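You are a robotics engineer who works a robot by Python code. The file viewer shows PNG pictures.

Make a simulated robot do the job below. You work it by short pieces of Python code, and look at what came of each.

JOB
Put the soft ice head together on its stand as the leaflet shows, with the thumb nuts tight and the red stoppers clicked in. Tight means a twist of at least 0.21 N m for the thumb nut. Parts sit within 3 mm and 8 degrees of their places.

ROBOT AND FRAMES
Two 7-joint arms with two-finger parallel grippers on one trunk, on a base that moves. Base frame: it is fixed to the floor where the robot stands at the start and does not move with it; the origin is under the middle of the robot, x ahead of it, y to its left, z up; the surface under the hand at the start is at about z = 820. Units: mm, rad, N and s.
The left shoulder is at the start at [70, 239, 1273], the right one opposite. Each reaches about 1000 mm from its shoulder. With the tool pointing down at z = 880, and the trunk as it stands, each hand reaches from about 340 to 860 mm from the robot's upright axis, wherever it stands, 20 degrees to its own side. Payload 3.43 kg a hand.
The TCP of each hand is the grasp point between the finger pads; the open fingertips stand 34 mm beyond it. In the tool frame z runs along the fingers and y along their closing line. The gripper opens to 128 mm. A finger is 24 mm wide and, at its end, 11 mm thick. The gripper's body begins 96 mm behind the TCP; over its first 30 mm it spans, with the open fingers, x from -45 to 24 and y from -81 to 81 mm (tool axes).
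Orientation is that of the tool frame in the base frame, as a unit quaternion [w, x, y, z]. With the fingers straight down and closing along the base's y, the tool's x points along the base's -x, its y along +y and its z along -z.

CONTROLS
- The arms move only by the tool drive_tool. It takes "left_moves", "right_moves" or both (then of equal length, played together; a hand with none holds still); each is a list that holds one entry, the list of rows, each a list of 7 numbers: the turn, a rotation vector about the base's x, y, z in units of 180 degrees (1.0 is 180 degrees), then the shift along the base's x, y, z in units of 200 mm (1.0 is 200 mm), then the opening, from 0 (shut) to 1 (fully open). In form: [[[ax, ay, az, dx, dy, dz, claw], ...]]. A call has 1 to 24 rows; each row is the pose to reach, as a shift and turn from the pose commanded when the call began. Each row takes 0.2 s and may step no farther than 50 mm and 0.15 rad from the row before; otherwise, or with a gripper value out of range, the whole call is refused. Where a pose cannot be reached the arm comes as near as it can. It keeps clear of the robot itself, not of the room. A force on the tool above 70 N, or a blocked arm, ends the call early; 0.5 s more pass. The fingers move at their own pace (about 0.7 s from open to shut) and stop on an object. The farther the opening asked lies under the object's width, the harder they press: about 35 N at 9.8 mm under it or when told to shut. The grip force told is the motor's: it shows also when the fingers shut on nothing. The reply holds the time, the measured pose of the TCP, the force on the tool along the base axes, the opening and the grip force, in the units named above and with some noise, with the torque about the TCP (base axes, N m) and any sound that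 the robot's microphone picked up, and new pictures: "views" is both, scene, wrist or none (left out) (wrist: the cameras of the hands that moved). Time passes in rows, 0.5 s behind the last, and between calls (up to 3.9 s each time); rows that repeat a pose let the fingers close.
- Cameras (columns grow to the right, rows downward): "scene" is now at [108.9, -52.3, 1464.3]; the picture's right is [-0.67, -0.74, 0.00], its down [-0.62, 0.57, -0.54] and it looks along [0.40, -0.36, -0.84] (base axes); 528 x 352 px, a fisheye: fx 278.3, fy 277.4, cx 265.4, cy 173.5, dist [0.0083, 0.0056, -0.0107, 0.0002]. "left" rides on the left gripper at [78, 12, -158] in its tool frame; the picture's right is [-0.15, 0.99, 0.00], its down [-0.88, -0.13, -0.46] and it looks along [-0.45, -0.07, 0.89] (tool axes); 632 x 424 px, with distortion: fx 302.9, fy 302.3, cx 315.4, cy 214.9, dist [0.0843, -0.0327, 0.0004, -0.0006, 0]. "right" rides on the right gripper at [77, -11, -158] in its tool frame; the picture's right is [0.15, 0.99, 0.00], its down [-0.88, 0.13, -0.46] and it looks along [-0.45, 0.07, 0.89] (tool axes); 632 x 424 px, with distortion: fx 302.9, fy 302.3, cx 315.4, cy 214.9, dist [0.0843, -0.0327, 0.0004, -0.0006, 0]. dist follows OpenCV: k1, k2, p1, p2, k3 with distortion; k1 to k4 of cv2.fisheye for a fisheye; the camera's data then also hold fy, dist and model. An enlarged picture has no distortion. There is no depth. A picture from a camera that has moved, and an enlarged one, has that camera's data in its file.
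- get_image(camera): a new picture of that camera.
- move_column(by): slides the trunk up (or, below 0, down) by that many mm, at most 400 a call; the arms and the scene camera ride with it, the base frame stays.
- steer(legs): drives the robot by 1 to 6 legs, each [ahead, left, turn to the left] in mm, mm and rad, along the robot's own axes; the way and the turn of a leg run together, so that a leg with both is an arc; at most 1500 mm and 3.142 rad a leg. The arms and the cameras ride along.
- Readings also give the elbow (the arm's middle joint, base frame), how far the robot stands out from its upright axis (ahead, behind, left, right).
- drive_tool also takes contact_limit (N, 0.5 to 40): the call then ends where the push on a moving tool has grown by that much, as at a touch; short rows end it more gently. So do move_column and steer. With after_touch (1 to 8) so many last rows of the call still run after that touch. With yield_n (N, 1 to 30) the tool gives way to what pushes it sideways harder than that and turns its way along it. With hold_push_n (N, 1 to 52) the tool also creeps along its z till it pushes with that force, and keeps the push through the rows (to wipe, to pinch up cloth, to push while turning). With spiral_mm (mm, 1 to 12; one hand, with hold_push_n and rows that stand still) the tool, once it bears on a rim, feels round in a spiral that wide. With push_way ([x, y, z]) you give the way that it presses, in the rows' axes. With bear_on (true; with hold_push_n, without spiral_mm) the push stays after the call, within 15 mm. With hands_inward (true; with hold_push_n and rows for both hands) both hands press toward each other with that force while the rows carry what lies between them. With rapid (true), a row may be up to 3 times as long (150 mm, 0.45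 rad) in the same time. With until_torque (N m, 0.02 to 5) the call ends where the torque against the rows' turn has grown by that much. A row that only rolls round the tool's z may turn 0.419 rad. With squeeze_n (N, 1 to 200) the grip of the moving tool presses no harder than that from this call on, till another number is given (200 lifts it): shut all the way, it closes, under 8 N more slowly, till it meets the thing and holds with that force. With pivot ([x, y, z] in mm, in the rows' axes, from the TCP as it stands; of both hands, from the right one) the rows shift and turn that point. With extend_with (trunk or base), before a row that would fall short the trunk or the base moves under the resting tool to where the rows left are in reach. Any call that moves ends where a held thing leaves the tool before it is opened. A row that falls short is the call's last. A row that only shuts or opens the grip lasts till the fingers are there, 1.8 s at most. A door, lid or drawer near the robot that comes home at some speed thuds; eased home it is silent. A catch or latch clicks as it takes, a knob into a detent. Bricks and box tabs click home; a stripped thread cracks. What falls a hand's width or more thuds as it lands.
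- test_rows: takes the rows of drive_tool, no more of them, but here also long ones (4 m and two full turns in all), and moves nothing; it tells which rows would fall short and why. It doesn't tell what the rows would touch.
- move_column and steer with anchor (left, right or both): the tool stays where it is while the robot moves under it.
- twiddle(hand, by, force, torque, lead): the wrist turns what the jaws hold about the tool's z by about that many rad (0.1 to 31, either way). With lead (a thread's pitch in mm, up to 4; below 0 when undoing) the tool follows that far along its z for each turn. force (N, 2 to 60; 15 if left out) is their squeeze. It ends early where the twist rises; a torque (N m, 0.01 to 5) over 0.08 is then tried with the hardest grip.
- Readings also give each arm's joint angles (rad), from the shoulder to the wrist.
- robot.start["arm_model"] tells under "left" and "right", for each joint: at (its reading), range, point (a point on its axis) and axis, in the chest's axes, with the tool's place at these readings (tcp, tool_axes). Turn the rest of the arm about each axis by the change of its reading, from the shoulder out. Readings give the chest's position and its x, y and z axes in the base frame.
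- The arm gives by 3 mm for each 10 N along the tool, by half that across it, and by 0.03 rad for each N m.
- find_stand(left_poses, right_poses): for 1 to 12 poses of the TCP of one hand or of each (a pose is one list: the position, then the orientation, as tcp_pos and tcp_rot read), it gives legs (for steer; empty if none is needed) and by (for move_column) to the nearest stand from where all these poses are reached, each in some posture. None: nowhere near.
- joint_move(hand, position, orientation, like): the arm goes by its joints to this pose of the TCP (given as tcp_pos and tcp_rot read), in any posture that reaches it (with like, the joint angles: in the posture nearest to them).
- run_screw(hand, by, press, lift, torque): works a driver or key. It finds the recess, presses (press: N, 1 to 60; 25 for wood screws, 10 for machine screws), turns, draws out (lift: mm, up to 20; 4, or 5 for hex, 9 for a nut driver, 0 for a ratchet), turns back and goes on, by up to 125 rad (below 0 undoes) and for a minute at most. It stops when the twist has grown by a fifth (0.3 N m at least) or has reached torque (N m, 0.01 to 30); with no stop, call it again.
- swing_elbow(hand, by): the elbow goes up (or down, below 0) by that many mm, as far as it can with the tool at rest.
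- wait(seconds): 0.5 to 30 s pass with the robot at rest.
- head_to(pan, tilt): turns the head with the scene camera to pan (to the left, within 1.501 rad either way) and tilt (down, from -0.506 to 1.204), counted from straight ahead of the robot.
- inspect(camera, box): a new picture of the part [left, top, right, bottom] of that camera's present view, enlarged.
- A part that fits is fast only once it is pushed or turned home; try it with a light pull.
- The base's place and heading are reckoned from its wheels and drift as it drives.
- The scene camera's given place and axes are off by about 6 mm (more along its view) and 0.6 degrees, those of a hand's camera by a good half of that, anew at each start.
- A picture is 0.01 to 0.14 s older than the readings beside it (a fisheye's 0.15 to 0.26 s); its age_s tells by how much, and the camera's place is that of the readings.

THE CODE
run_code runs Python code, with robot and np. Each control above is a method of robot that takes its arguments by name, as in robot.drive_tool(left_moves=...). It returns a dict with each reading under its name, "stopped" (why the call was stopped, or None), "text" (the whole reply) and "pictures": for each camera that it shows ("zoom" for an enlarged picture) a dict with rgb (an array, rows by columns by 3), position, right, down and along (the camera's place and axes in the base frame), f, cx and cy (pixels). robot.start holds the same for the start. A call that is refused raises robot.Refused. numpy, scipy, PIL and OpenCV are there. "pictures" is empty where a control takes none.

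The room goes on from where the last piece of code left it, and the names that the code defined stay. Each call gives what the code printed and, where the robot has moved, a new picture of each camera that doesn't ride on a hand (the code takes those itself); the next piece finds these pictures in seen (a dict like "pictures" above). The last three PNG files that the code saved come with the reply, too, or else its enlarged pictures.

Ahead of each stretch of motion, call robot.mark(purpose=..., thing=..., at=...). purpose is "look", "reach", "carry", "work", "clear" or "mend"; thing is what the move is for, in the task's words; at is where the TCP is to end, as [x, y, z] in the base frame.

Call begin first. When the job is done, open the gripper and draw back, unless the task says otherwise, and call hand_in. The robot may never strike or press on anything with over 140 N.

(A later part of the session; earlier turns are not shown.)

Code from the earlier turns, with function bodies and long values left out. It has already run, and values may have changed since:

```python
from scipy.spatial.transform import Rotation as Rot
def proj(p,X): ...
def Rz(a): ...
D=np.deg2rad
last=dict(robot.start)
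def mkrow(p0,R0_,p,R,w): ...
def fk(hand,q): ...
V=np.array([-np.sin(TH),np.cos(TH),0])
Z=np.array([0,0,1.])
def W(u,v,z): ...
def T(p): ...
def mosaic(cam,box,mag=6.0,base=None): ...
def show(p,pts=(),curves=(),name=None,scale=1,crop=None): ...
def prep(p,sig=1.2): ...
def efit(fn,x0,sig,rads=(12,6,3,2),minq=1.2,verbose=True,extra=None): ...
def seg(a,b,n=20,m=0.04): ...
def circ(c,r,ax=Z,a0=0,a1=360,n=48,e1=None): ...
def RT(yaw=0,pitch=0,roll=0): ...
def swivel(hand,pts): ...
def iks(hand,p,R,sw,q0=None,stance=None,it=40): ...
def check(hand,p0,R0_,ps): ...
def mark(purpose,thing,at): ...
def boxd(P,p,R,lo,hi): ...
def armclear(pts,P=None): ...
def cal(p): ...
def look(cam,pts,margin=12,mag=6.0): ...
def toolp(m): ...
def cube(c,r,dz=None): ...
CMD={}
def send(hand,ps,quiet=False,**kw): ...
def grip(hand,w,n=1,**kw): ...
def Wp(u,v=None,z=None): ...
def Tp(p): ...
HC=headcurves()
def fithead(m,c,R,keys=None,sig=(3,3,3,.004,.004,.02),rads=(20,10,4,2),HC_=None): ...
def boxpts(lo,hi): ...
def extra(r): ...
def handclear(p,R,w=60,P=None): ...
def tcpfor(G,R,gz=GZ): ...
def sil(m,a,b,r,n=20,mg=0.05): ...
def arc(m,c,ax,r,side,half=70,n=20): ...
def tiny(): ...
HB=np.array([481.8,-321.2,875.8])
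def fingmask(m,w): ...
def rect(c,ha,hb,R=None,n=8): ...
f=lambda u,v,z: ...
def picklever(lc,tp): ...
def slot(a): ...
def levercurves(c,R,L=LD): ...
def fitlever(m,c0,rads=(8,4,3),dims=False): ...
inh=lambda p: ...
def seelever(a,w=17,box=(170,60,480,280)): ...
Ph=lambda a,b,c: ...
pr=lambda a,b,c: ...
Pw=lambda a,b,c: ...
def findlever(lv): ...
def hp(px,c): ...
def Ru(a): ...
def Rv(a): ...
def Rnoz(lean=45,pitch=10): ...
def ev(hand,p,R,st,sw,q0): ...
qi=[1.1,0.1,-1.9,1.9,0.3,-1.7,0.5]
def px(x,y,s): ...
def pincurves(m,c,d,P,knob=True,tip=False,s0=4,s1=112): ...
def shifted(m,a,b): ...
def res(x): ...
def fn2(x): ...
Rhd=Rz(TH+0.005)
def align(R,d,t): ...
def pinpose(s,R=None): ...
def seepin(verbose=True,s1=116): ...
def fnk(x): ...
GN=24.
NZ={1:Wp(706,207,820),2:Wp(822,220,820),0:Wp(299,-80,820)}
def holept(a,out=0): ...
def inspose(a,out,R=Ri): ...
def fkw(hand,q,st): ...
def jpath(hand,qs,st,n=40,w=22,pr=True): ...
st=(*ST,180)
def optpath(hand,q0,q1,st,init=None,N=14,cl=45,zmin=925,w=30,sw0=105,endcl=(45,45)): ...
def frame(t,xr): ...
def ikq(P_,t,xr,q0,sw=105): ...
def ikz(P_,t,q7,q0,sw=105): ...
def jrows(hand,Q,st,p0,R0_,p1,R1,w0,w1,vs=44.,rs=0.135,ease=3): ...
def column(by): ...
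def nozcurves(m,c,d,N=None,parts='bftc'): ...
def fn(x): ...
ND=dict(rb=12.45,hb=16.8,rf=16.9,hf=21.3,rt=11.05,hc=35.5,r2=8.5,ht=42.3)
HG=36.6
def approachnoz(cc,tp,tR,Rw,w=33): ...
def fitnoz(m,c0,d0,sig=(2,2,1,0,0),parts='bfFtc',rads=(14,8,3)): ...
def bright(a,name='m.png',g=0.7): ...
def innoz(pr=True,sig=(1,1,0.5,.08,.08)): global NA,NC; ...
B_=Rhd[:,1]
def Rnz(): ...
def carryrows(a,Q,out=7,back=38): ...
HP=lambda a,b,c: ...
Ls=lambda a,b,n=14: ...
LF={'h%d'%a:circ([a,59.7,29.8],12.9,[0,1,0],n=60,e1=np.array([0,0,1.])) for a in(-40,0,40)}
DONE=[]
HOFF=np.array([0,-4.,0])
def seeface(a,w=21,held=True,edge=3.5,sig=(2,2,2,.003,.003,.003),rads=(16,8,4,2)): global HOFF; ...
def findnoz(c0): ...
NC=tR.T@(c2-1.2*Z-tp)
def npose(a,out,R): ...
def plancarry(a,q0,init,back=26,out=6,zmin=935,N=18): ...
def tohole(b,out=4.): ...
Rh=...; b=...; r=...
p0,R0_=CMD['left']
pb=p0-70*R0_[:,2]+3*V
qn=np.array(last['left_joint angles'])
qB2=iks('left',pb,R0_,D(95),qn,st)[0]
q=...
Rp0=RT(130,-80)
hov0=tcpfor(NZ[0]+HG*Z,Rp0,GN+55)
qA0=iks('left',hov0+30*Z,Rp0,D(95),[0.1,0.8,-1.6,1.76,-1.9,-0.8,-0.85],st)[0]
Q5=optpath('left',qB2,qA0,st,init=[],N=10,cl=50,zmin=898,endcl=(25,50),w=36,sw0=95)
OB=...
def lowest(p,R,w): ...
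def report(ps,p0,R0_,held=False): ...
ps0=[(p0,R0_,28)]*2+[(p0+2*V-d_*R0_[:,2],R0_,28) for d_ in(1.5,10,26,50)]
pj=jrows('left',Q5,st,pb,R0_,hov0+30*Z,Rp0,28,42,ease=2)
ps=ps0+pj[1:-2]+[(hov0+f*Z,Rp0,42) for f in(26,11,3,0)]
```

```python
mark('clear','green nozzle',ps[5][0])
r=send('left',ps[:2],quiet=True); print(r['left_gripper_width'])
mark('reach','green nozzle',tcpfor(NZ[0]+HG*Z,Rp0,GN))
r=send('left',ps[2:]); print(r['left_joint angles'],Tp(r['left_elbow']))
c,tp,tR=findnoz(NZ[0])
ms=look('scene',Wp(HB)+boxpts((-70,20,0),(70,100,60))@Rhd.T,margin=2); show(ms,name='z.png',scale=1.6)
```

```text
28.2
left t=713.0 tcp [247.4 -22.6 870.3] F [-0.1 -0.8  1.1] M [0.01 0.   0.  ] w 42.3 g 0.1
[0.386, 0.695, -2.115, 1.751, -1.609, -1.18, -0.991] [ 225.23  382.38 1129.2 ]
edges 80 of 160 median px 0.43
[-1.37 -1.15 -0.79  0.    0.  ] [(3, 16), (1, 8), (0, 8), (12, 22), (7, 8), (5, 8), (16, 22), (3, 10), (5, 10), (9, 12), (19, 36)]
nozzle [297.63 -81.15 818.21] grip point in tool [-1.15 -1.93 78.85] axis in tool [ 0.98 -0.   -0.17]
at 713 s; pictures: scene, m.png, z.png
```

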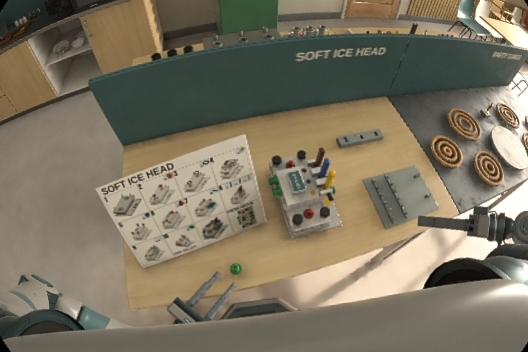

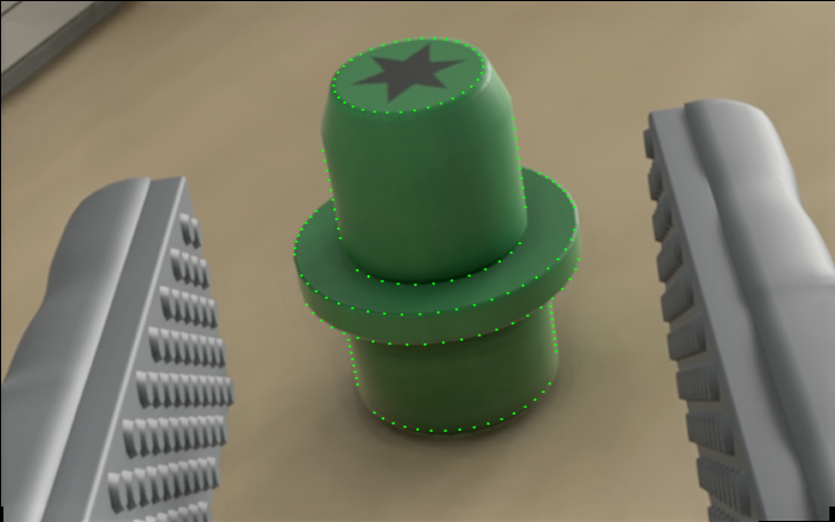

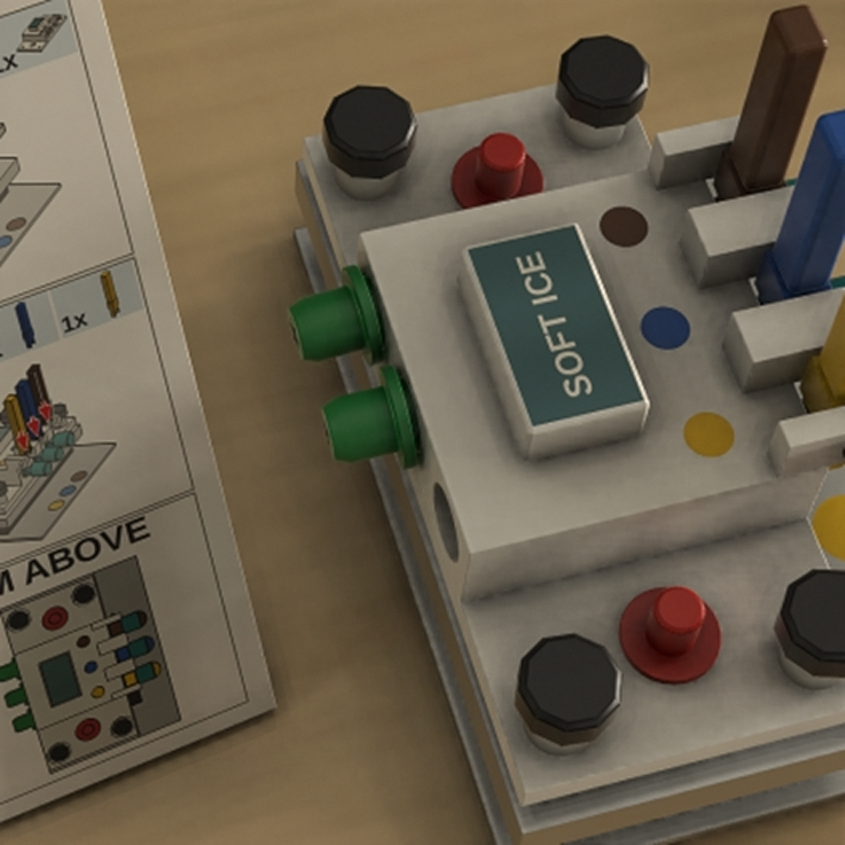

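```python
r=approachnoz(c+2.2*Z,tp,tR,Rp0)
m=look('left',cube(c+20*Z,26,2),margin=6); tp,tR=toolp(m); m['mask']=fingmask(m,33)
c2,d2,cs=fitnoz(m,c,Z); print(Tp(c2),'grip point in tool',tR.T@(c2+HG*Z-tp),tR.T@Z)
bright(show(m,curves=cs,scale=1.2))
```

```text
[ 1.03 -2.02 54.47]
left t=715.2 tcp [284.4 -62.6 862.1] F [-0.3 -0.3  0.2] M [ 0.03  0.01 -0.01] w 33.3 g 0.0
edges 66 of 160 median px 0.45
[0.84 0.39 0.68 0.   0.  ] [(8, 16), (5, 8), (4, 8), (10, 22), (1, 8), (2, 8), (13, 22), (4, 10), (3, 10), (3, 12), (13, 36)]
[298.47 -80.76 818.89] grip point in tool [-1.03 -0.12 21.53] [ 0.98 -0.   -0.17]
at 715 s; pictures: scene, m.png
```

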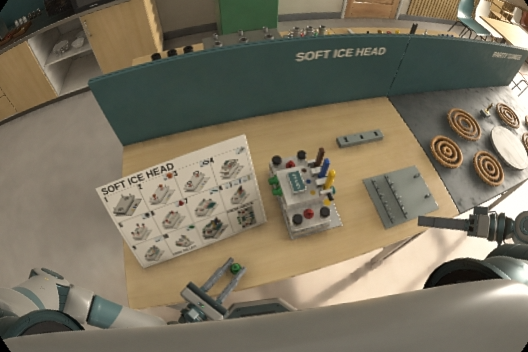

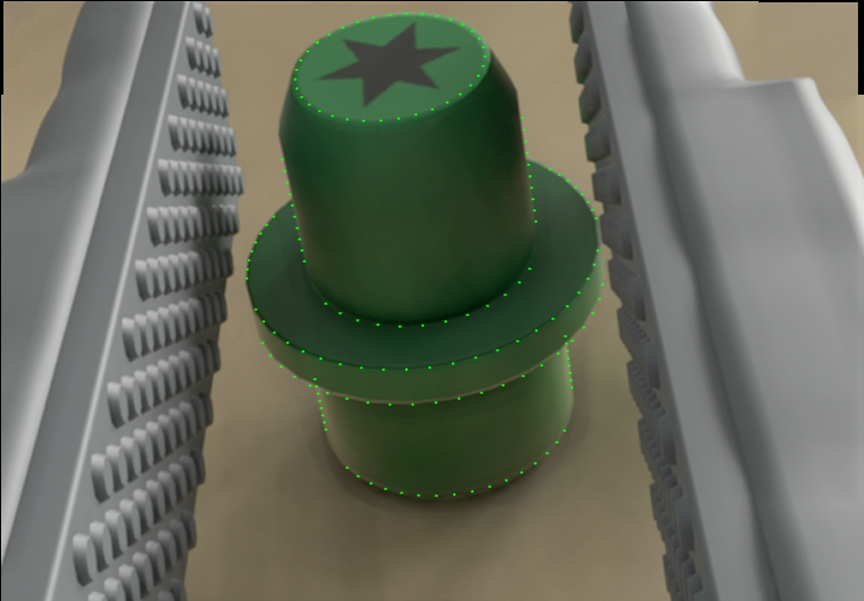

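```python
NC=tR.T@(c2-tp); NA=tR.T@Z
r=grip('left',8)
m,cs=innoz(); m,cs=innoz(); bright(show(m,curves=cs,scale=1.2))
NA=np.array([NA[0],-0.003,NA[2]]); NA/=np.linalg.norm(NA)
NC=NC+0.8*(NC-np.array([78,12,-158]))/np.linalg.norm(NC-np.array([78,12,-158]))   # the last two sat about 1 mm deeper than seen
def Rnz(): return align(Rz(0.005)@Rnoz(48,8),NA,B_)
def npose(a,out,R): return holept(a,out)-R@NC+W(-0.3,-4.0,0)
R=Rnz(); ph=npose(-40,5,R); pb=ph-50*R[:,2]; p0,R0_=CMD['left']
qn=np.array(last['left_joint angles']); qs_=iks('left',p0+25*Z,R0_,swivel('left',fk('left',qn)[2]),qn,st)[0]; qB=iks('left',pb,R,D(95),qi,st)[0]; print(qs_,qB)
Q6=optpath('left',qs_,qB,st,init=[],N=10,cl=50,zmin=888,endcl=(50,35),w=22,sw0=100)
pj=jrows('left',Q6,st,p0+25*Z,R0_,pb,R,8,8,ease=1)
ps=[(p0+d_*Z,R0_,8) for d_ in(6,19)]+pj[:-1]+[(ph+(pb-ph)*f,R,8) for f in(0.9,0.55,0.28,0.17,0.16)]
report(ps,p0,R0_,True); print(check('left',p0,R0_,ps))
```

```text
left t=715.7 tcp [284.1 -62.3 862.6] F [-0.6 -0.6  0.5] M [ 0.02 -0.    0.01] w 20.5 g 35.2
edges 41 of 160 median px 0.33
[-0.04  0.23  0.32  0.   -0.  ] [0.16 0.05 0.29 0.   0.  ] [(6, 16), (5, 8), (0, 8), (4, 22), (0, 8), (0, 8), (9, 22), (0, 10), (0, 10), (3, 12), (14, 36)]
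grip pt [-1.07  0.11 21.84] axis [ 984.29    1.47 -176.58] base [-37.1    0.06  28.31]
edges 50 of 160 median px 0.31
[-0.1  -0.33  0.39 -0.01  0.  ] [0.14 0.07 0.26 0.   0.  ] [(8, 16), (6, 8), (0, 8), (9, 22), (0, 8), (0, 8), (5, 22), (0, 10), (0, 10), (7, 12), (15, 36)]
grip pt [-1.17 -0.22 22.23] axis [ 984.89   -7.84 -173.01] base [-37.22   0.07  28.57]
[ 0.43  0.68 -2.05  1.82 -1.52 -1.08 -1.07] [ 0.93  0.04 -2.09  1.98  0.01 -1.83  0.6 ]
0 [285. -60. 867.] 6 0.000 leaf 90 {'noz0': 0, 'head': 179, 'nozs': 224} low 839 ({'noz0': 0, 'head': 170, 'nozs': 215}, array([299., -77., 825.]))
1 [285. -60. 880.] 13 0.000 leaf 94 {'noz0': 0, 'head': 178, 'nozs': 223} low 852 ({'noz0': 0, 'head': 169, 'nozs': 213}, array([299., -77., 838.]))
2 [292. -66. 888.] 12 0.064 leaf 93 {'noz0': 9, 'head': 170, 'nozs': 214} low 857 ({'noz0': 0, 'head': 161, 'nozs': 204}, array([305., -84., 846.]))
3 [305. -77. 892.] 17 0.128 leaf 85 {'noz0': 16, 'head': 156, 'nozs': 198} low 855 ({'noz0': 0, 'head': 147, 'nozs': 188}, array([315., -98., 850.]))
4 [316. -88. 896.] 17 0.128 leaf 79 {'noz0': 22, 'head': 143, 'nozs': 181} low 854 ({'noz0': 9, 'head': 134, 'nozs': 171}, array([ 324., -112.,  855.]))
5 [ 327. -100.  900.] 16 0.128 leaf 73 {'noz0': 26, 'head': 129, 'nozs': 165} low 854 ({'noz0': 23, 'head': 120, 'nozs': 154}, array([ 332., -125.,  860.]))
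6 [ 337. -111.  903.] 15 0.128 leaf 68 {'noz0': 30, 'head': 117, 'nozs': 149} low 855 ({'noz0': 35, 'head': 106, 'nozs': 139}, array([ 340., -139.,  865.]))
7 [ 346. -122.  906.] 15 0.128 leaf 62 {'noz0': 35, 'head': 105, 'nozs': 135} low 857 ({'noz0': 49, 'head': 91, 'nozs': 124}, array([ 346., -153.,  870.]))
8 [ 353. -133.  909.] 14 0.128 leaf 58 {'noz0': 27, 'head': 95, 'nozs': 121} low 861 ({'noz0': 64, 'head': 77, 'nozs': 111}, array([ 353., -166.,  875.]))
9 [ 360. -145.  912.] 13 0.128 leaf 54 {'noz0': 19, 'head': 85, 'nozs': 109} low 866 ({'noz0': 79, 'head': 64, 'nozs': 98}, array([ 358., -180.,  880.]))
10 [ 366. -156.  914.] 13 0.128 leaf 52 {'noz0': 21, 'head': 74, 'nozs': 97} low 873 ({'noz0': 94, 'head': 52, 'nozs': 86}, array([ 363., -193.,  885.]))
11 [ 371. -167.  917.] 12 0.128 leaf 51 {'noz0': 30, 'head': 65, 'nozs': 87} low 881 ({'noz0': 108, 'head': 42, 'nozs': 76}, array([ 368., -206.,  890.]))
12 [ 376. -177.  919.] 11 0.128 leaf 51 {'noz0': 42, 'head': 58, 'nozs': 77} low 884 ({'noz0': 119, 'head': 34, 'nozs': 67}, array([ 373., -218.,  896.]))
13 [ 380. -185.  922.] 10 0.128 leaf 50 {'noz0': 52, 'head': 51, 'nozs': 69} low 886 ({'noz0': 128, 'head': 28, 'nozs': 58}, array([ 379., -228.,  900.]))
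14 [ 384. -193.  925.] 9 0.128 leaf 51 {'noz0': 61, 'head': 43, 'nozs': 63} low 888 ({'noz0': 135, 'head': 23, 'nozs': 52}, array([ 385., -237.,  905.]))
15 [ 387. -200.  928.] 8 0.128 leaf 53 {'noz0': 72, 'head': 37, 'nozs': 58} low 892 ({'noz0': 142, 'head': 18, 'nozs': 47}, array([ 391., -244.,  911.]))
16 [ 389. -205.  933.] 7 0.128 leaf 55 {'noz0': 87, 'head': 34, 'nozs': 56} low 896 ({'noz0': 148, 'head': 11, 'nozs': 44}, array([ 395., -249.,  917.]))
17 [ 389. -209.  939.] 7 0.128 leaf 57 {'noz0': 104, 'head': 34, 'nozs': 56} low 901 ({'noz0': 154, 'head': 7, 'nozs': 43}, array([ 400., -253.,  924.]))
18 [ 389. -210.  948.] 9 0.128 leaf 60 {'noz0': 123, 'head': 38, 'nozs': 59} low 909 ({'noz0': 158, 'head': 10, 'nozs': 44}, array([ 403., -253.,  933.]))
19 [ 392. -211.  950.] 4 0.064 leaf 58 {'noz0': 130, 'head': 38, 'nozs': 57} low 910 ({'noz0': 161, 'head': 10, 'nozs': 41}, array([ 408., -253.,  935.]))
20 [ 404. -214.  939.] 17 0.000 leaf 42 {'noz0': 122, 'head': 33, 'nozs': 40} low 899 ({'noz0': 165, 'head': 6, 'nozs': 24}, array([ 421., -256.,  924.]))
21 [ 414. -216.  930.] 14 0.000 leaf 30 {'noz0': 118, 'head': 31, 'nozs': 27} low 890 ({'noz0': 170, 'head': 5, 'nozs': 11}, array([ 431., -258.,  915.]))
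22 [ 418. -217.  926.] 5 0.000 leaf 25 {'noz0': 116, 'head': 30, 'nozs': 21} low 886 ({'noz0': 171, 'head': 5, 'nozs': 6}, array([ 435., -259.,  911.]))
23 [ 419. -217.  926.] 1 0.000 leaf 25 {'noz0': 116, 'head': 30, 'nozs': 21} low 886 ({'noz0': 172, 'head': 5, 'nozs': 6}, array([ 435., -259.,  911.]))
every row is in reach
at 716 s; pictures: scene, m.png
```

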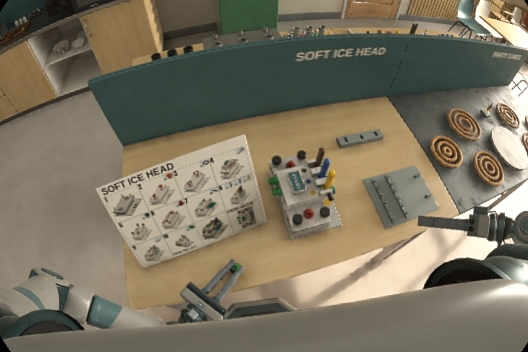

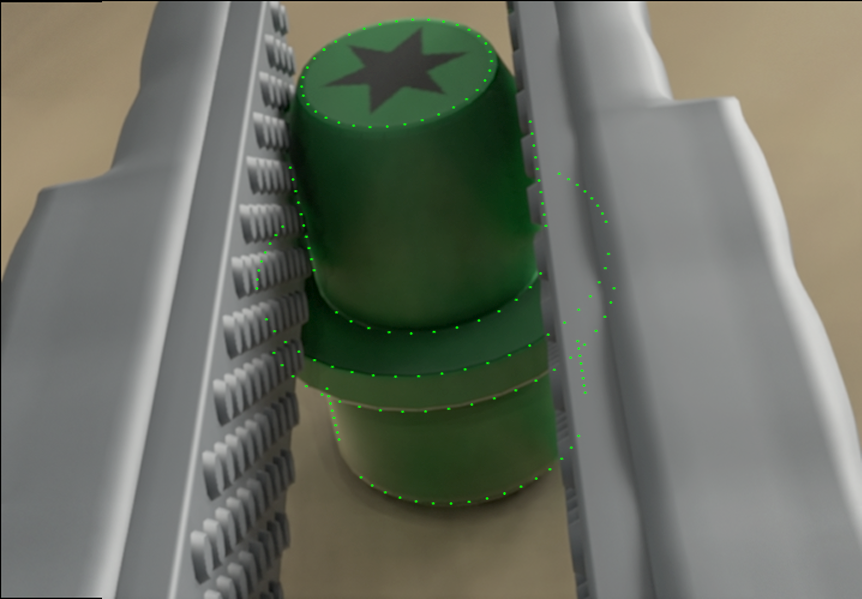

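```python
ph=npose(-40,6,R)-2*R[:,2]; pb=npose(-40,24,R)-16*R[:,2]
qB=iks('left',pb,R,D(95),qi,st)[0]
Q6=optpath('left',qs_,qB,st,init=[],N=10,cl=45,zmin=890,endcl=(50,30),w=22,sw0=100)
pj=jrows('left',Q6,st,p0+25*Z,R0_,pb,R,8,8,ease=1)
# keep the height even instead of the joint path's dip and rise
zs=np.linspace(pj[0][0][2],pb[2],len(pj)); pj=[(np.r_[p[:2],0.5*p[2]+0.5*z_],R_,w) for (p,R_,w),z_ in zip(pj,zs)]
ps=[(p0+d_*Z,R0_,8) for d_ in(6,19)]+pj[:-1]+[(ph+(pb-ph)*f,R,8) for f in(0.85,0.45,0.15,0)]
report(ps,p0,R0_,True); print(check('left',p0,R0_,ps)); tiny()
```

```text
0 [285. -60. 867.] 6 0.000 leaf 90 {'noz0': 0, 'head': 179, 'nozs': 224} low 839 ({'noz0': 0, 'head': 170, 'nozs': 215}, array([299., -77., 825.]))
1 [285. -60. 880.] 13 0.000 leaf 94 {'noz0': 0, 'head': 178, 'nozs': 223} low 852 ({'noz0': 0, 'head': 169, 'nozs': 213}, array([299., -77., 838.]))
2 [292. -66. 887.] 11 0.065 leaf 92 {'noz0': 8, 'head': 170, 'nozs': 214} low 856 ({'noz0': 0, 'head': 161, 'nozs': 204}, array([305., -84., 845.]))
3 [305. -77. 890.] 17 0.129 leaf 84 {'noz0': 13, 'head': 156, 'nozs': 198} low 853 ({'noz0': 0, 'head': 147, 'nozs': 188}, array([314., -97., 848.]))
4 [316. -88. 892.] 16 0.129 leaf 76 {'noz0': 18, 'head': 144, 'nozs': 182} low 851 ({'noz0': 9, 'head': 135, 'nozs': 172}, array([ 323., -111.,  851.]))
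5 [327. -99. 894.] 15 0.129 leaf 70 {'noz0': 21, 'head': 130, 'nozs': 165} low 850 ({'noz0': 18, 'head': 122, 'nozs': 155}, array([ 332., -124.,  854.]))
6 [ 337. -110.  896.] 15 0.129 leaf 64 {'noz0': 24, 'head': 117, 'nozs': 150} low 850 ({'noz0': 31, 'head': 108, 'nozs': 140}, array([ 339., -138.,  858.]))
7 [ 346. -121.  898.] 14 0.129 leaf 58 {'noz0': 28, 'head': 106, 'nozs': 135} low 852 ({'noz0': 44, 'head': 94, 'nozs': 125}, array([ 346., -151.,  861.]))
8 [ 353. -132.  900.] 14 0.129 leaf 53 {'noz0': 27, 'head': 95, 'nozs': 121} low 855 ({'noz0': 59, 'head': 80, 'nozs': 112}, array([ 352., -165.,  866.]))
9 [ 359. -143.  903.] 13 0.129 leaf 50 {'noz0': 19, 'head': 84, 'nozs': 109} low 860 ({'noz0': 73, 'head': 66, 'nozs': 99}, array([ 357., -178.,  870.]))
10 [ 365. -155.  905.] 13 0.129 leaf 49 {'noz0': 17, 'head': 74, 'nozs': 97} low 867 ({'noz0': 88, 'head': 53, 'nozs': 88}, array([ 361., -192.,  875.]))
11 [ 369. -166.  907.] 12 0.129 leaf 49 {'noz0': 25, 'head': 65, 'nozs': 87} low 872 ({'noz0': 102, 'head': 41, 'nozs': 78}, array([ 365., -205.,  880.]))
12 [ 372. -177.  910.] 12 0.129 leaf 50 {'noz0': 36, 'head': 56, 'nozs': 78} low 874 ({'noz0': 114, 'head': 30, 'nozs': 69}, array([ 369., -218.,  886.]))
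13 [ 375. -187.  913.] 11 0.129 leaf 51 {'noz0': 46, 'head': 49, 'nozs': 71} low 876 ({'noz0': 122, 'head': 22, 'nozs': 62}, array([ 373., -229.,  891.]))
14 [ 377. -196.  916.] 10 0.129 leaf 54 {'noz0': 55, 'head': 44, 'nozs': 65} low 879 ({'noz0': 130, 'head': 16, 'nozs': 56}, array([ 377., -239.,  896.]))
15 [ 381. -203.  919.] 8 0.129 leaf 55 {'noz0': 67, 'head': 38, 'nozs': 60} low 882 ({'noz0': 138, 'head': 12, 'nozs': 50}, array([ 383., -247.,  901.]))
16 [ 386. -207.  922.] 7 0.129 leaf 53 {'noz0': 80, 'head': 34, 'nozs': 55} low 884 ({'noz0': 144, 'head': 10, 'nozs': 45}, array([ 391., -251.,  906.]))
17 [ 394. -206.  925.] 9 0.129 leaf 45 {'noz0': 91, 'head': 35, 'nozs': 48} low 886 ({'noz0': 149, 'head': 11, 'nozs': 37}, array([ 403., -250.,  910.]))
18 [ 406. -201.  929.] 14 0.129 leaf 34 {'noz0': 101, 'head': 44, 'nozs': 39} low 889 ({'noz0': 153, 'head': 19, 'nozs': 25}, array([ 420., -244.,  914.]))
19 [ 414. -200.  930.] 8 0.065 leaf 27 {'noz0': 106, 'head': 47, 'nozs': 34} low 890 ({'noz0': 158, 'head': 21, 'nozs': 18}, array([ 431., -242.,  915.]))
20 [ 418. -208.  926.] 10 0.000 leaf 23 {'noz0': 110, 'head': 39, 'nozs': 25} low 886 ({'noz0': 165, 'head': 14, 'nozs': 10}, array([ 435., -250.,  911.]))
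21 [ 421. -214.  923.] 7 0.000 leaf 20 {'noz0': 112, 'head': 34, 'nozs': 19} low 883 ({'noz0': 170, 'head': 9, 'nozs': 3}, array([ 438., -256.,  908.]))
22 [ 423. -217.  922.] 4 0.000 leaf 19 {'noz0': 114, 'head': 31, 'nozs': 16} low 882 ({'noz0': 173, 'head': 6, 'nozs': 1}, array([ 440., -259.,  907.]))
every row is in reach
at 716 s; pictures: scene, none.png
```

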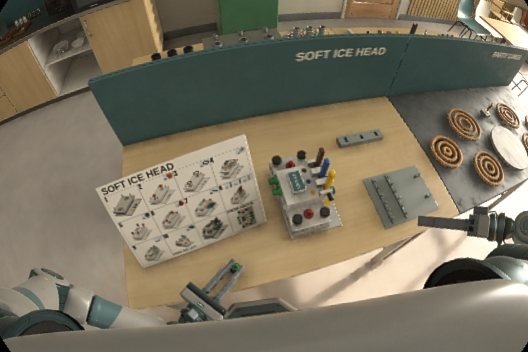

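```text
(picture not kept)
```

```python
n=len(pj); pj2=[(0.4*p+0.6*(pj[0][0]+(pb-pj[0][0])*min(1,i/(n-1.5))),R_,w) for i,(p,R_,w) in enumerate(pj)]
ps=[(p0+d_*Z,R0_,8) for d_ in(6,19)]+pj2[:-1]+[(ph+(pb-ph)*f,R,8) for f in(0.85,0.45,0.15,0)]
lf=[min(handclear(p+3.5*V,R_,w).values()) for p,R_,w in ps]; hd=[boxd(OB['head'],p+R_@NC,R_,[0,-17,-22],[43,17,17]) for p,R_,w in ps]
print(np.round(lf),np.round(hd)); t=robot.test_rows(left_moves=[[mkrow(p0,R0_,*x) for x in ps]])['text']; print(t)
if 'every row' in t and min(lf)>15 and min(hd[:-4])>15:
    mark('carry','green nozzle',npose(-40,-16.8,R))
    r=send('left',ps); print(r['left_joint angles'],Tp(r['left_elbow']))
    m,hc,Rh,b,tp,tR=seeface(-40)
    ms=look('scene',cube(holept(-40,8),40,1),margin=0); prep(ms)
    hs,Rs_,cs=fithead(ms,Wp(HB)+W(0,-3,0),Rhd,keys=['dot0','dot1','dot2','lab-1','lab1','labf','labb'],sig=(3,3,0.3,.001,.001,.003),rads=(14,6,3))
    uv=proj(ms,holept(-40,5))*6
    bright(show(ms,scale=6,curves=[hs+LF['h-40']@Rs_.T,hs+LF['top']@Rs_.T],crop=(int(uv[0]-350),int(uv[1]-450),int(uv[0]+350),int(uv[1]+350))),'z.png')
else: tiny()
```

```text
[90. 95. 93. 87. 82. 77. 72. 67. 62. 58. 55. 53. 52. 51. 51. 50. 47. 40. 33. 28. 24. 21. 20.] [170. 169. 161. 150. 140. 129. 117. 104.  92.  80.  69.  59.  50.  42.  37.  32.  27.  23.  23.  22.  15.   9.   7.]
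every row is in reach
left t=720.8 tcp [ 423.  -219.8  920.2] F [ 0.8  0.2 -1.2] M [-0.02  0.   -0.01] w 20.5 g 34.7
[0.291, 0.134, -1.33, 1.827, -0.48, -1.478, -0.188] [ 215.07  155.62 1045.8 ]
edges 52 of 512 median px 0.13
head [ 479.4  -324.13  877.26] yaw 0.27 tilt mrad [-1.06  5.44] sd [0.28 0.25 0.13 1.43 0.93 1.17]
{'h-40': (1, 60), 'seam': (3, 90), 'fv': (8, 20), 'bv': (1, 20), 'e2': (5, 8), 'bt': (9, 20), 'ft': (4, 20), 'lab1': (5, 12), 'labf': (3, 20), 'labb': (13, 20)}
base end from hole [-0.71  1.23  0.01] axis mrad [-3.7   9.54]
edges 116 of 136 median px 0.18
head [ 481.54 -323.85  875.73] yaw 0.27 tilt mrad [ 0.04 -0.48] sd [0.19 0.13 0.29 0.97 0.97 1.96]
at 721 s; pictures: scene, m.png, z.png
```

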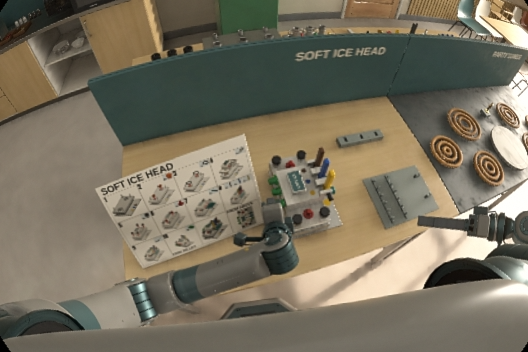

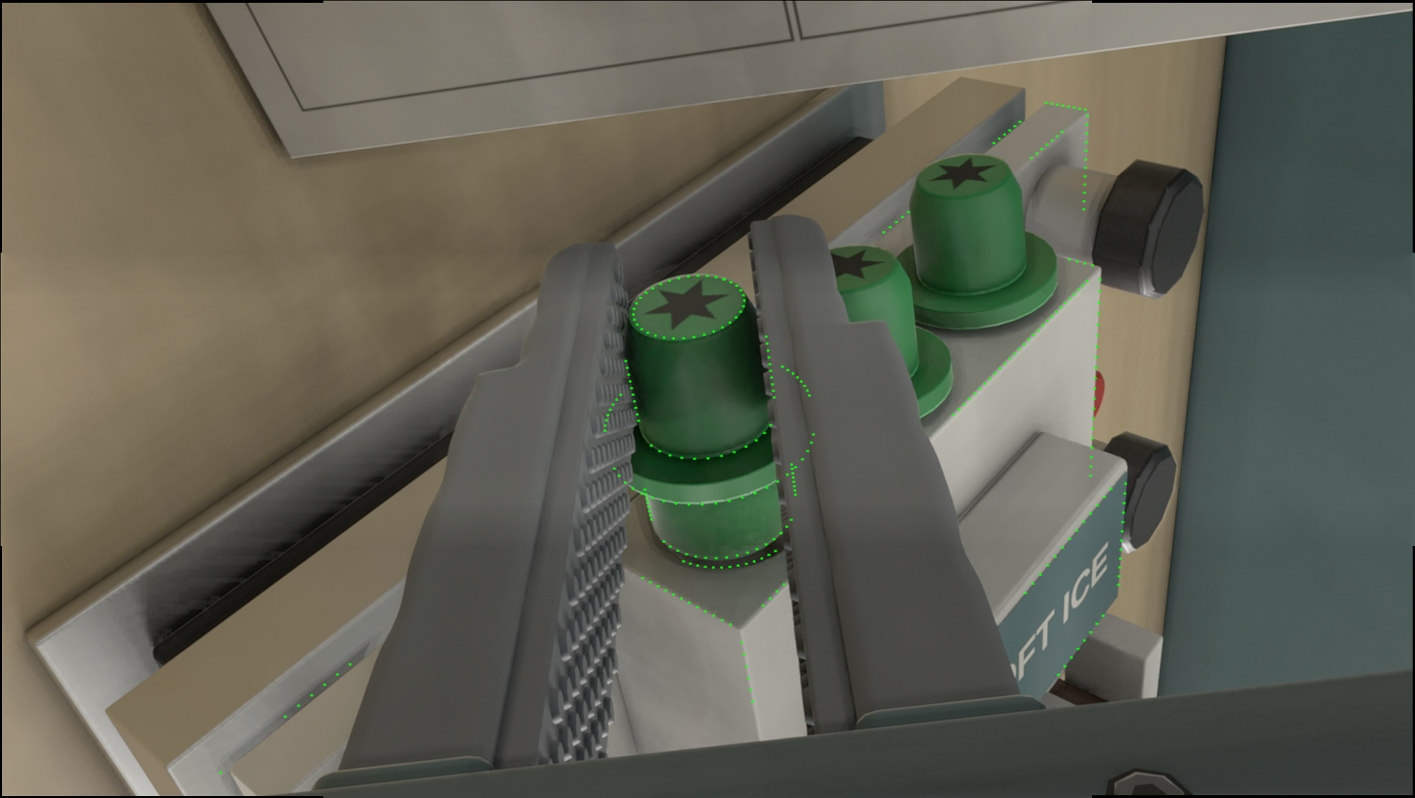

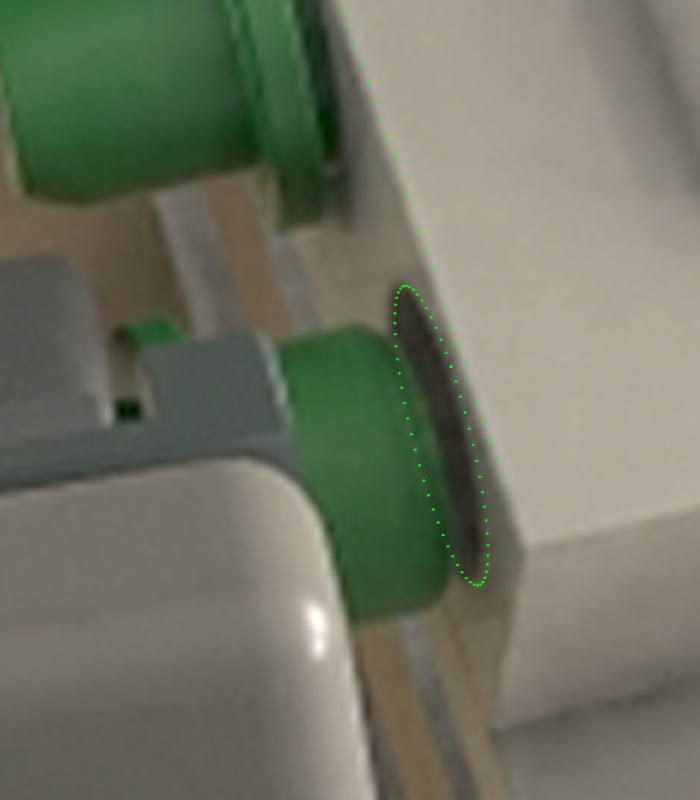

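```python
def joint(a,m,hc,Rh,b0):
    ms=look('scene',cube(holept(a,8),40,1),margin=0); prep(ms)
    hs,Rs_,cs=fithead(ms,Wp(HB)+W(0,-3,0),Rhd,keys=['dot0','dot1','dot2','lab-1','lab1','labf','labb','top','h%d'%a,'ft'],HC_={**HC,**LF},sig=(3,3,0.3,.001,.001,.003),rads=(14,6,3,2))
    m2=dict(m); m2['mask']=fingmask(m,21.5); tp,tR=toolp(m); ax=Rh.T@tR@NA
    def fn(x):
        c=np.array([a,59.7,29.8])+x; cw=hc+Rh@c; cs_=hs+Rs_@c; dw=Rh@ax; ds=Rs_@ax
        return [(m2,k) for k in nozcurves(m2,cw,dw,None,'bfF')]+[(ms,k) for k in sil(ms,cs_+ds*1.5,cs_+ds*7,ND['rb'],8)]+[(ms,arc(ms,cs_+ds*0.8,ds,ND['rb']-.3,1,65,20))]
    x=efit(fn,b0,[3,3,3],rads=(5,4,3,2),minq=0.3); print('base end',x,efit.sd,efit.per)
    uv=proj(ms,holept(a,5))*6
    bright(show(ms,scale=6,curves=[hs+LF['h%d'%a]@Rs_.T,hs+LF['top']@Rs_.T]+[k[1] for k in fn(x) if k[0] is ms],crop=(int(uv[0]-350),int(uv[1]-450),int(uv[0]+350),int(uv[1]+350))),'z.png')
    uv=proj(m,holept(a,5)+W(*HOFF))*2.5
    bright(show(m,scale=2.5,curves=[hc+LF['h%d'%a]@Rh.T]+[k[1] for k in fn(x) if k[0] is m2],crop=(int(uv[0]-400),int(uv[1]-450),int(uv[0]+400),int(uv[1]+350))),'m.png')
    return x
bj=joint(-40,m,hc,Rh,b+3*np.array([-.55,.67,.5]))
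```

```text
edges 154 of 276 median px 0.32
head [ 481.37 -323.44  875.93] yaw 0.29 tilt mrad [-0.02 -0.04] sd [0.18 0.11 0.29 0.98 0.97 1.44]
edges 42 of 128 median px 0.20
base end [-1.5   2.08  0.75] [0.15 0.19 0.18] [(4, 16), (6, 8), (0, 8), (4, 22), (0, 8), (0, 8), (6, 22), (6, 8), (2, 8), (14, 20)]
at 721 s; pictures: z.png, m.png
```

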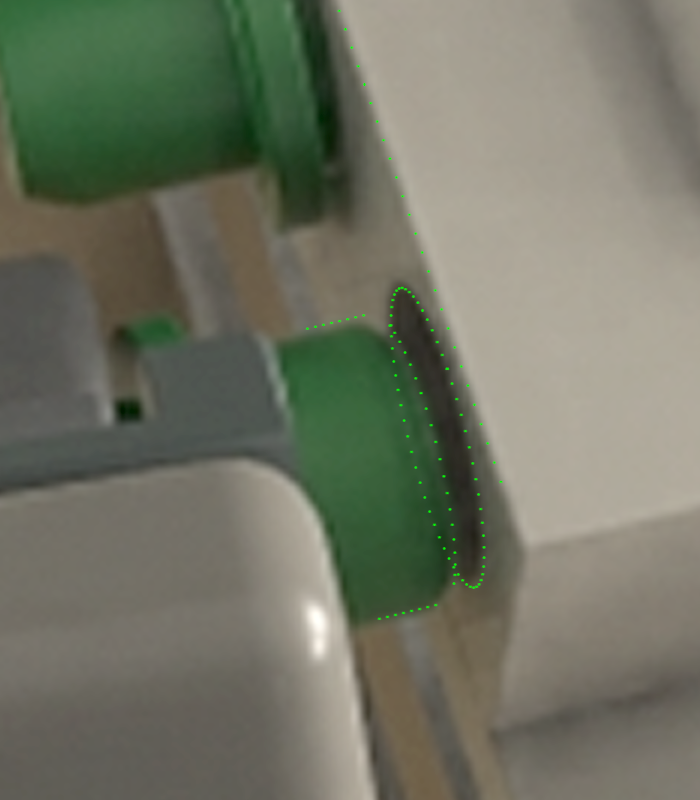

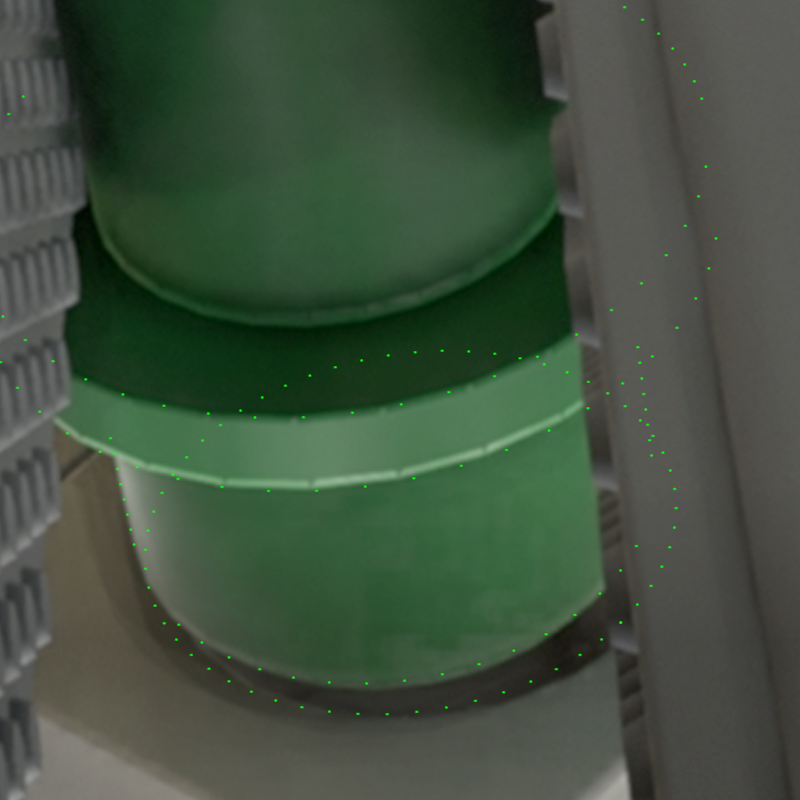

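```python
p0,R0_=CMD['left']; q=p0+Rhd@[2.0,0,-0.4]
mark('work','green nozzle',q-19*B_)
ps=[(q,R0_,8)]*2+[(q-B_*d_,R0_,8) for d_ in(1.5,3,5,7.5,10,12.5,15,17,18.5,20,21.5)]
r=send('left',ps,contact_limit=4); print(r['stopped'])
m,hc,Rh,b,tp,tR=seeface(-40)
if b[1]<-14:
    r=send('left',[(*CMD['left'],8)]*4,hold_push_n=10,push_way=[float(v) for v in -B_]); extra(r); print(r.get('heard'),T(r['left_ft_force']))
    m,hc,Rh,b,tp,tR=seeface(-40)
else: bj=joint(-40,m,hc,Rh,b)
```

```text
left t=723.6 tcp [ 425.  -240.   920.8] F [-0.2  1.2 -0.4] M [ 0.02  0.02 -0.01] w 20.5 g 34.5
None
edges 64 of 512 median px 0.28
head [ 480.46 -325.84  877.02] yaw 0.49 tilt mrad [-2.98  9.19] sd [0.12 0.09 0.08 1.27 0.75 0.57]
{'bot': (12, 90), 'seam': (10, 90), 'e2': (5, 8), 'e4': (1, 8), 'bt': (8, 20), 'ft': (5, 20), 'lab1': (3, 12), 'labf': (7, 20), 'labb': (13, 20)}
base end from hole [  1.51 -17.68  -0.34] axis mrad [ 1.15 13.01]
left t=724.6 tcp [ 425.1 -240.1  920.9] F [-0.3  8.6  1.4] M [ 0.   -0.01 -0.02] w 20.5 g 35.2
["left joints allow a turn about the tool's z of: [4.189, -1.571]"]
None [-0.34  8.63  1.4 ]
edges 47 of 512 median px 0.16
head [ 481.26 -323.01  876.39] yaw 0.54 tilt mrad [-3.72 -0.29] sd [0.13 0.1  0.09 1.71 0.65 0.6 ]
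{'bot': (20, 90), 'bv': (1, 20), 'e1': (3, 12), 'e2': (4, 8), 'e4': (1, 8), 'bt': (6, 20), 'ft': (6, 20), 'lab1': (6, 12)}
base end from hole [  2.21 -17.91  -0.85] axis mrad [-2.44  9.24]
at 725 s; pictures: scene, m.png
```

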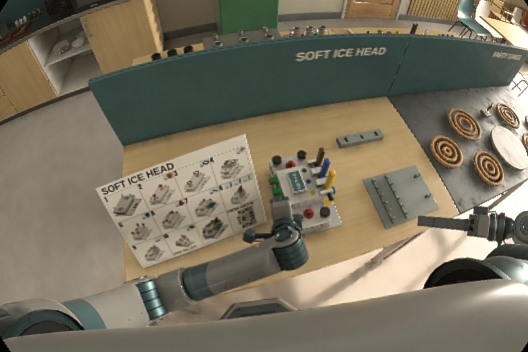

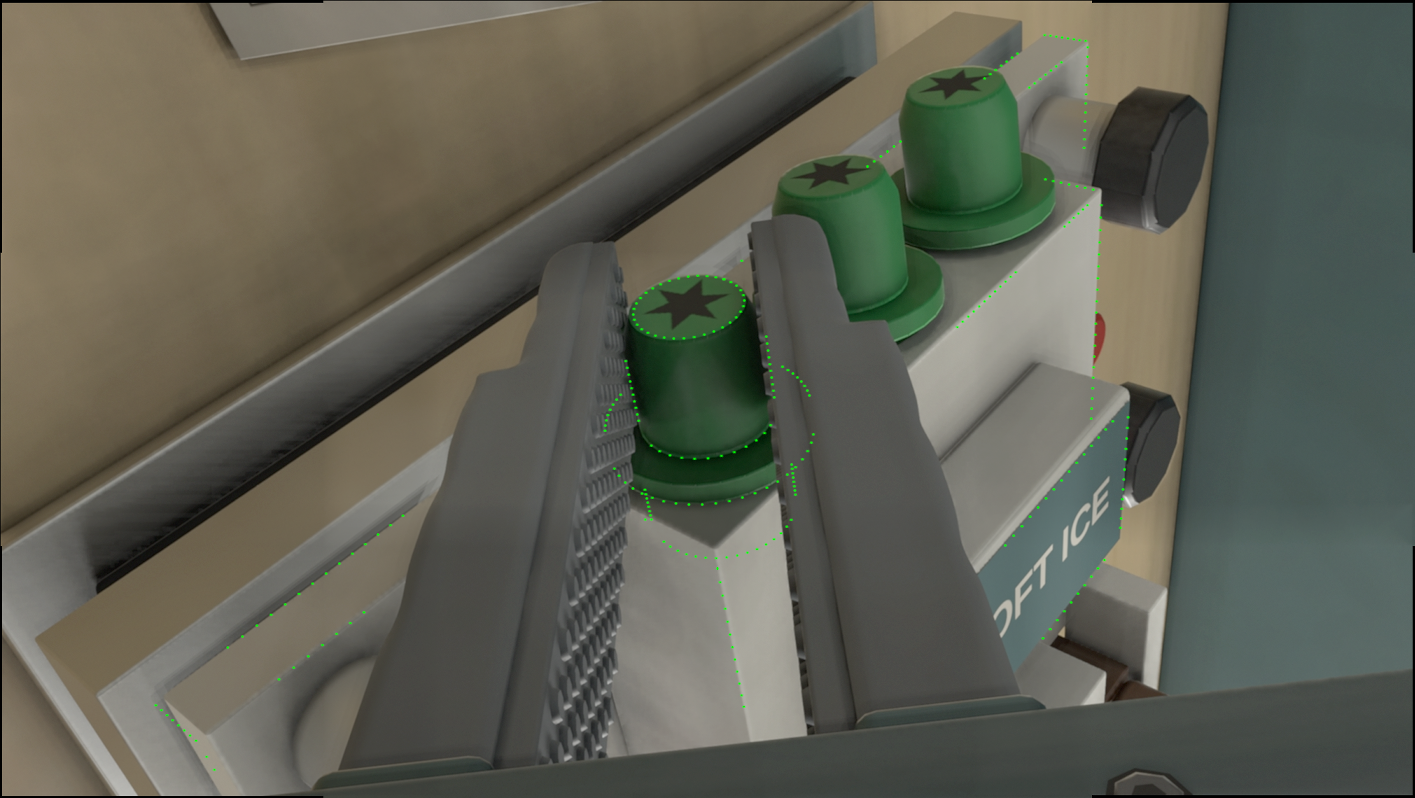

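```python
DONE.append(-40)
p0,R0_=CMD['left']
mark('clear','green nozzle',p0-70*R0_[:,2])
r=send('left',[(p0,R0_,27.5)]*2,quiet=True); print(r['left_gripper_width'])
ps=[(p0+2*V-d_*R0_[:,2],R0_,27.5) for d_ in(1.5,10,26)]+[(p0+v_*V-d_*R0_[:,2],R0_,w_) for d_,v_,w_ in((48,6,32),(64,12,42),(70,15,50))]
print(check('left',p0,R0_,ps)); r=send('left',ps)
ms=look('scene',Wp(HB)+boxpts((-70,20,0),(70,100,60))@Rhd.T,margin=2); prep(ms)
hs,Rs_,cs=fithead(ms,Wp(HB)+W(0,-3,0),Rhd,keys=['dot0','dot1','dot2','lab-1','lab1','labf','labb','top','ft','bt'],HC_={**HC,**LF},sig=(3,3,0.3,.001,.001,.003),rads=(14,6,3,2))
cs=[]
for a in(40,0,-40): cs+=nozcurves(ms,hs+Rs_@[a,59.7-ND['hb'],29.8],Rs_[:,1],None,'fFtc')
uv=proj(ms,holept(0,5))*4.5
bright(show(ms,curves=cs,scale=4.5,crop=(int(uv[0]-400),int(uv[1]-550),int(uv[0]+400),int(uv[1]+550))),'z.png')
mw=cal(mosaic('left',[170,100,470,285])); bright(show(mw,scale=0.8),'m.png')
```

```text
27.5
every row is in reach
left t=728.0 tcp [ 375.4 -217.8  968.3] F [ 0.6 -0.5 -0.5] M [-0.04 -0.01  0.01] w 50.1 g 0.1
edges 151 of 236 median px 0.30
head [ 481.59 -323.76  875.98] yaw 0.27 tilt mrad [-0.25 -0.17] sd [0.18 0.12 0.29 0.98 0.95 1.64]
at 728 s; pictures: scene, z.png, m.png
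```

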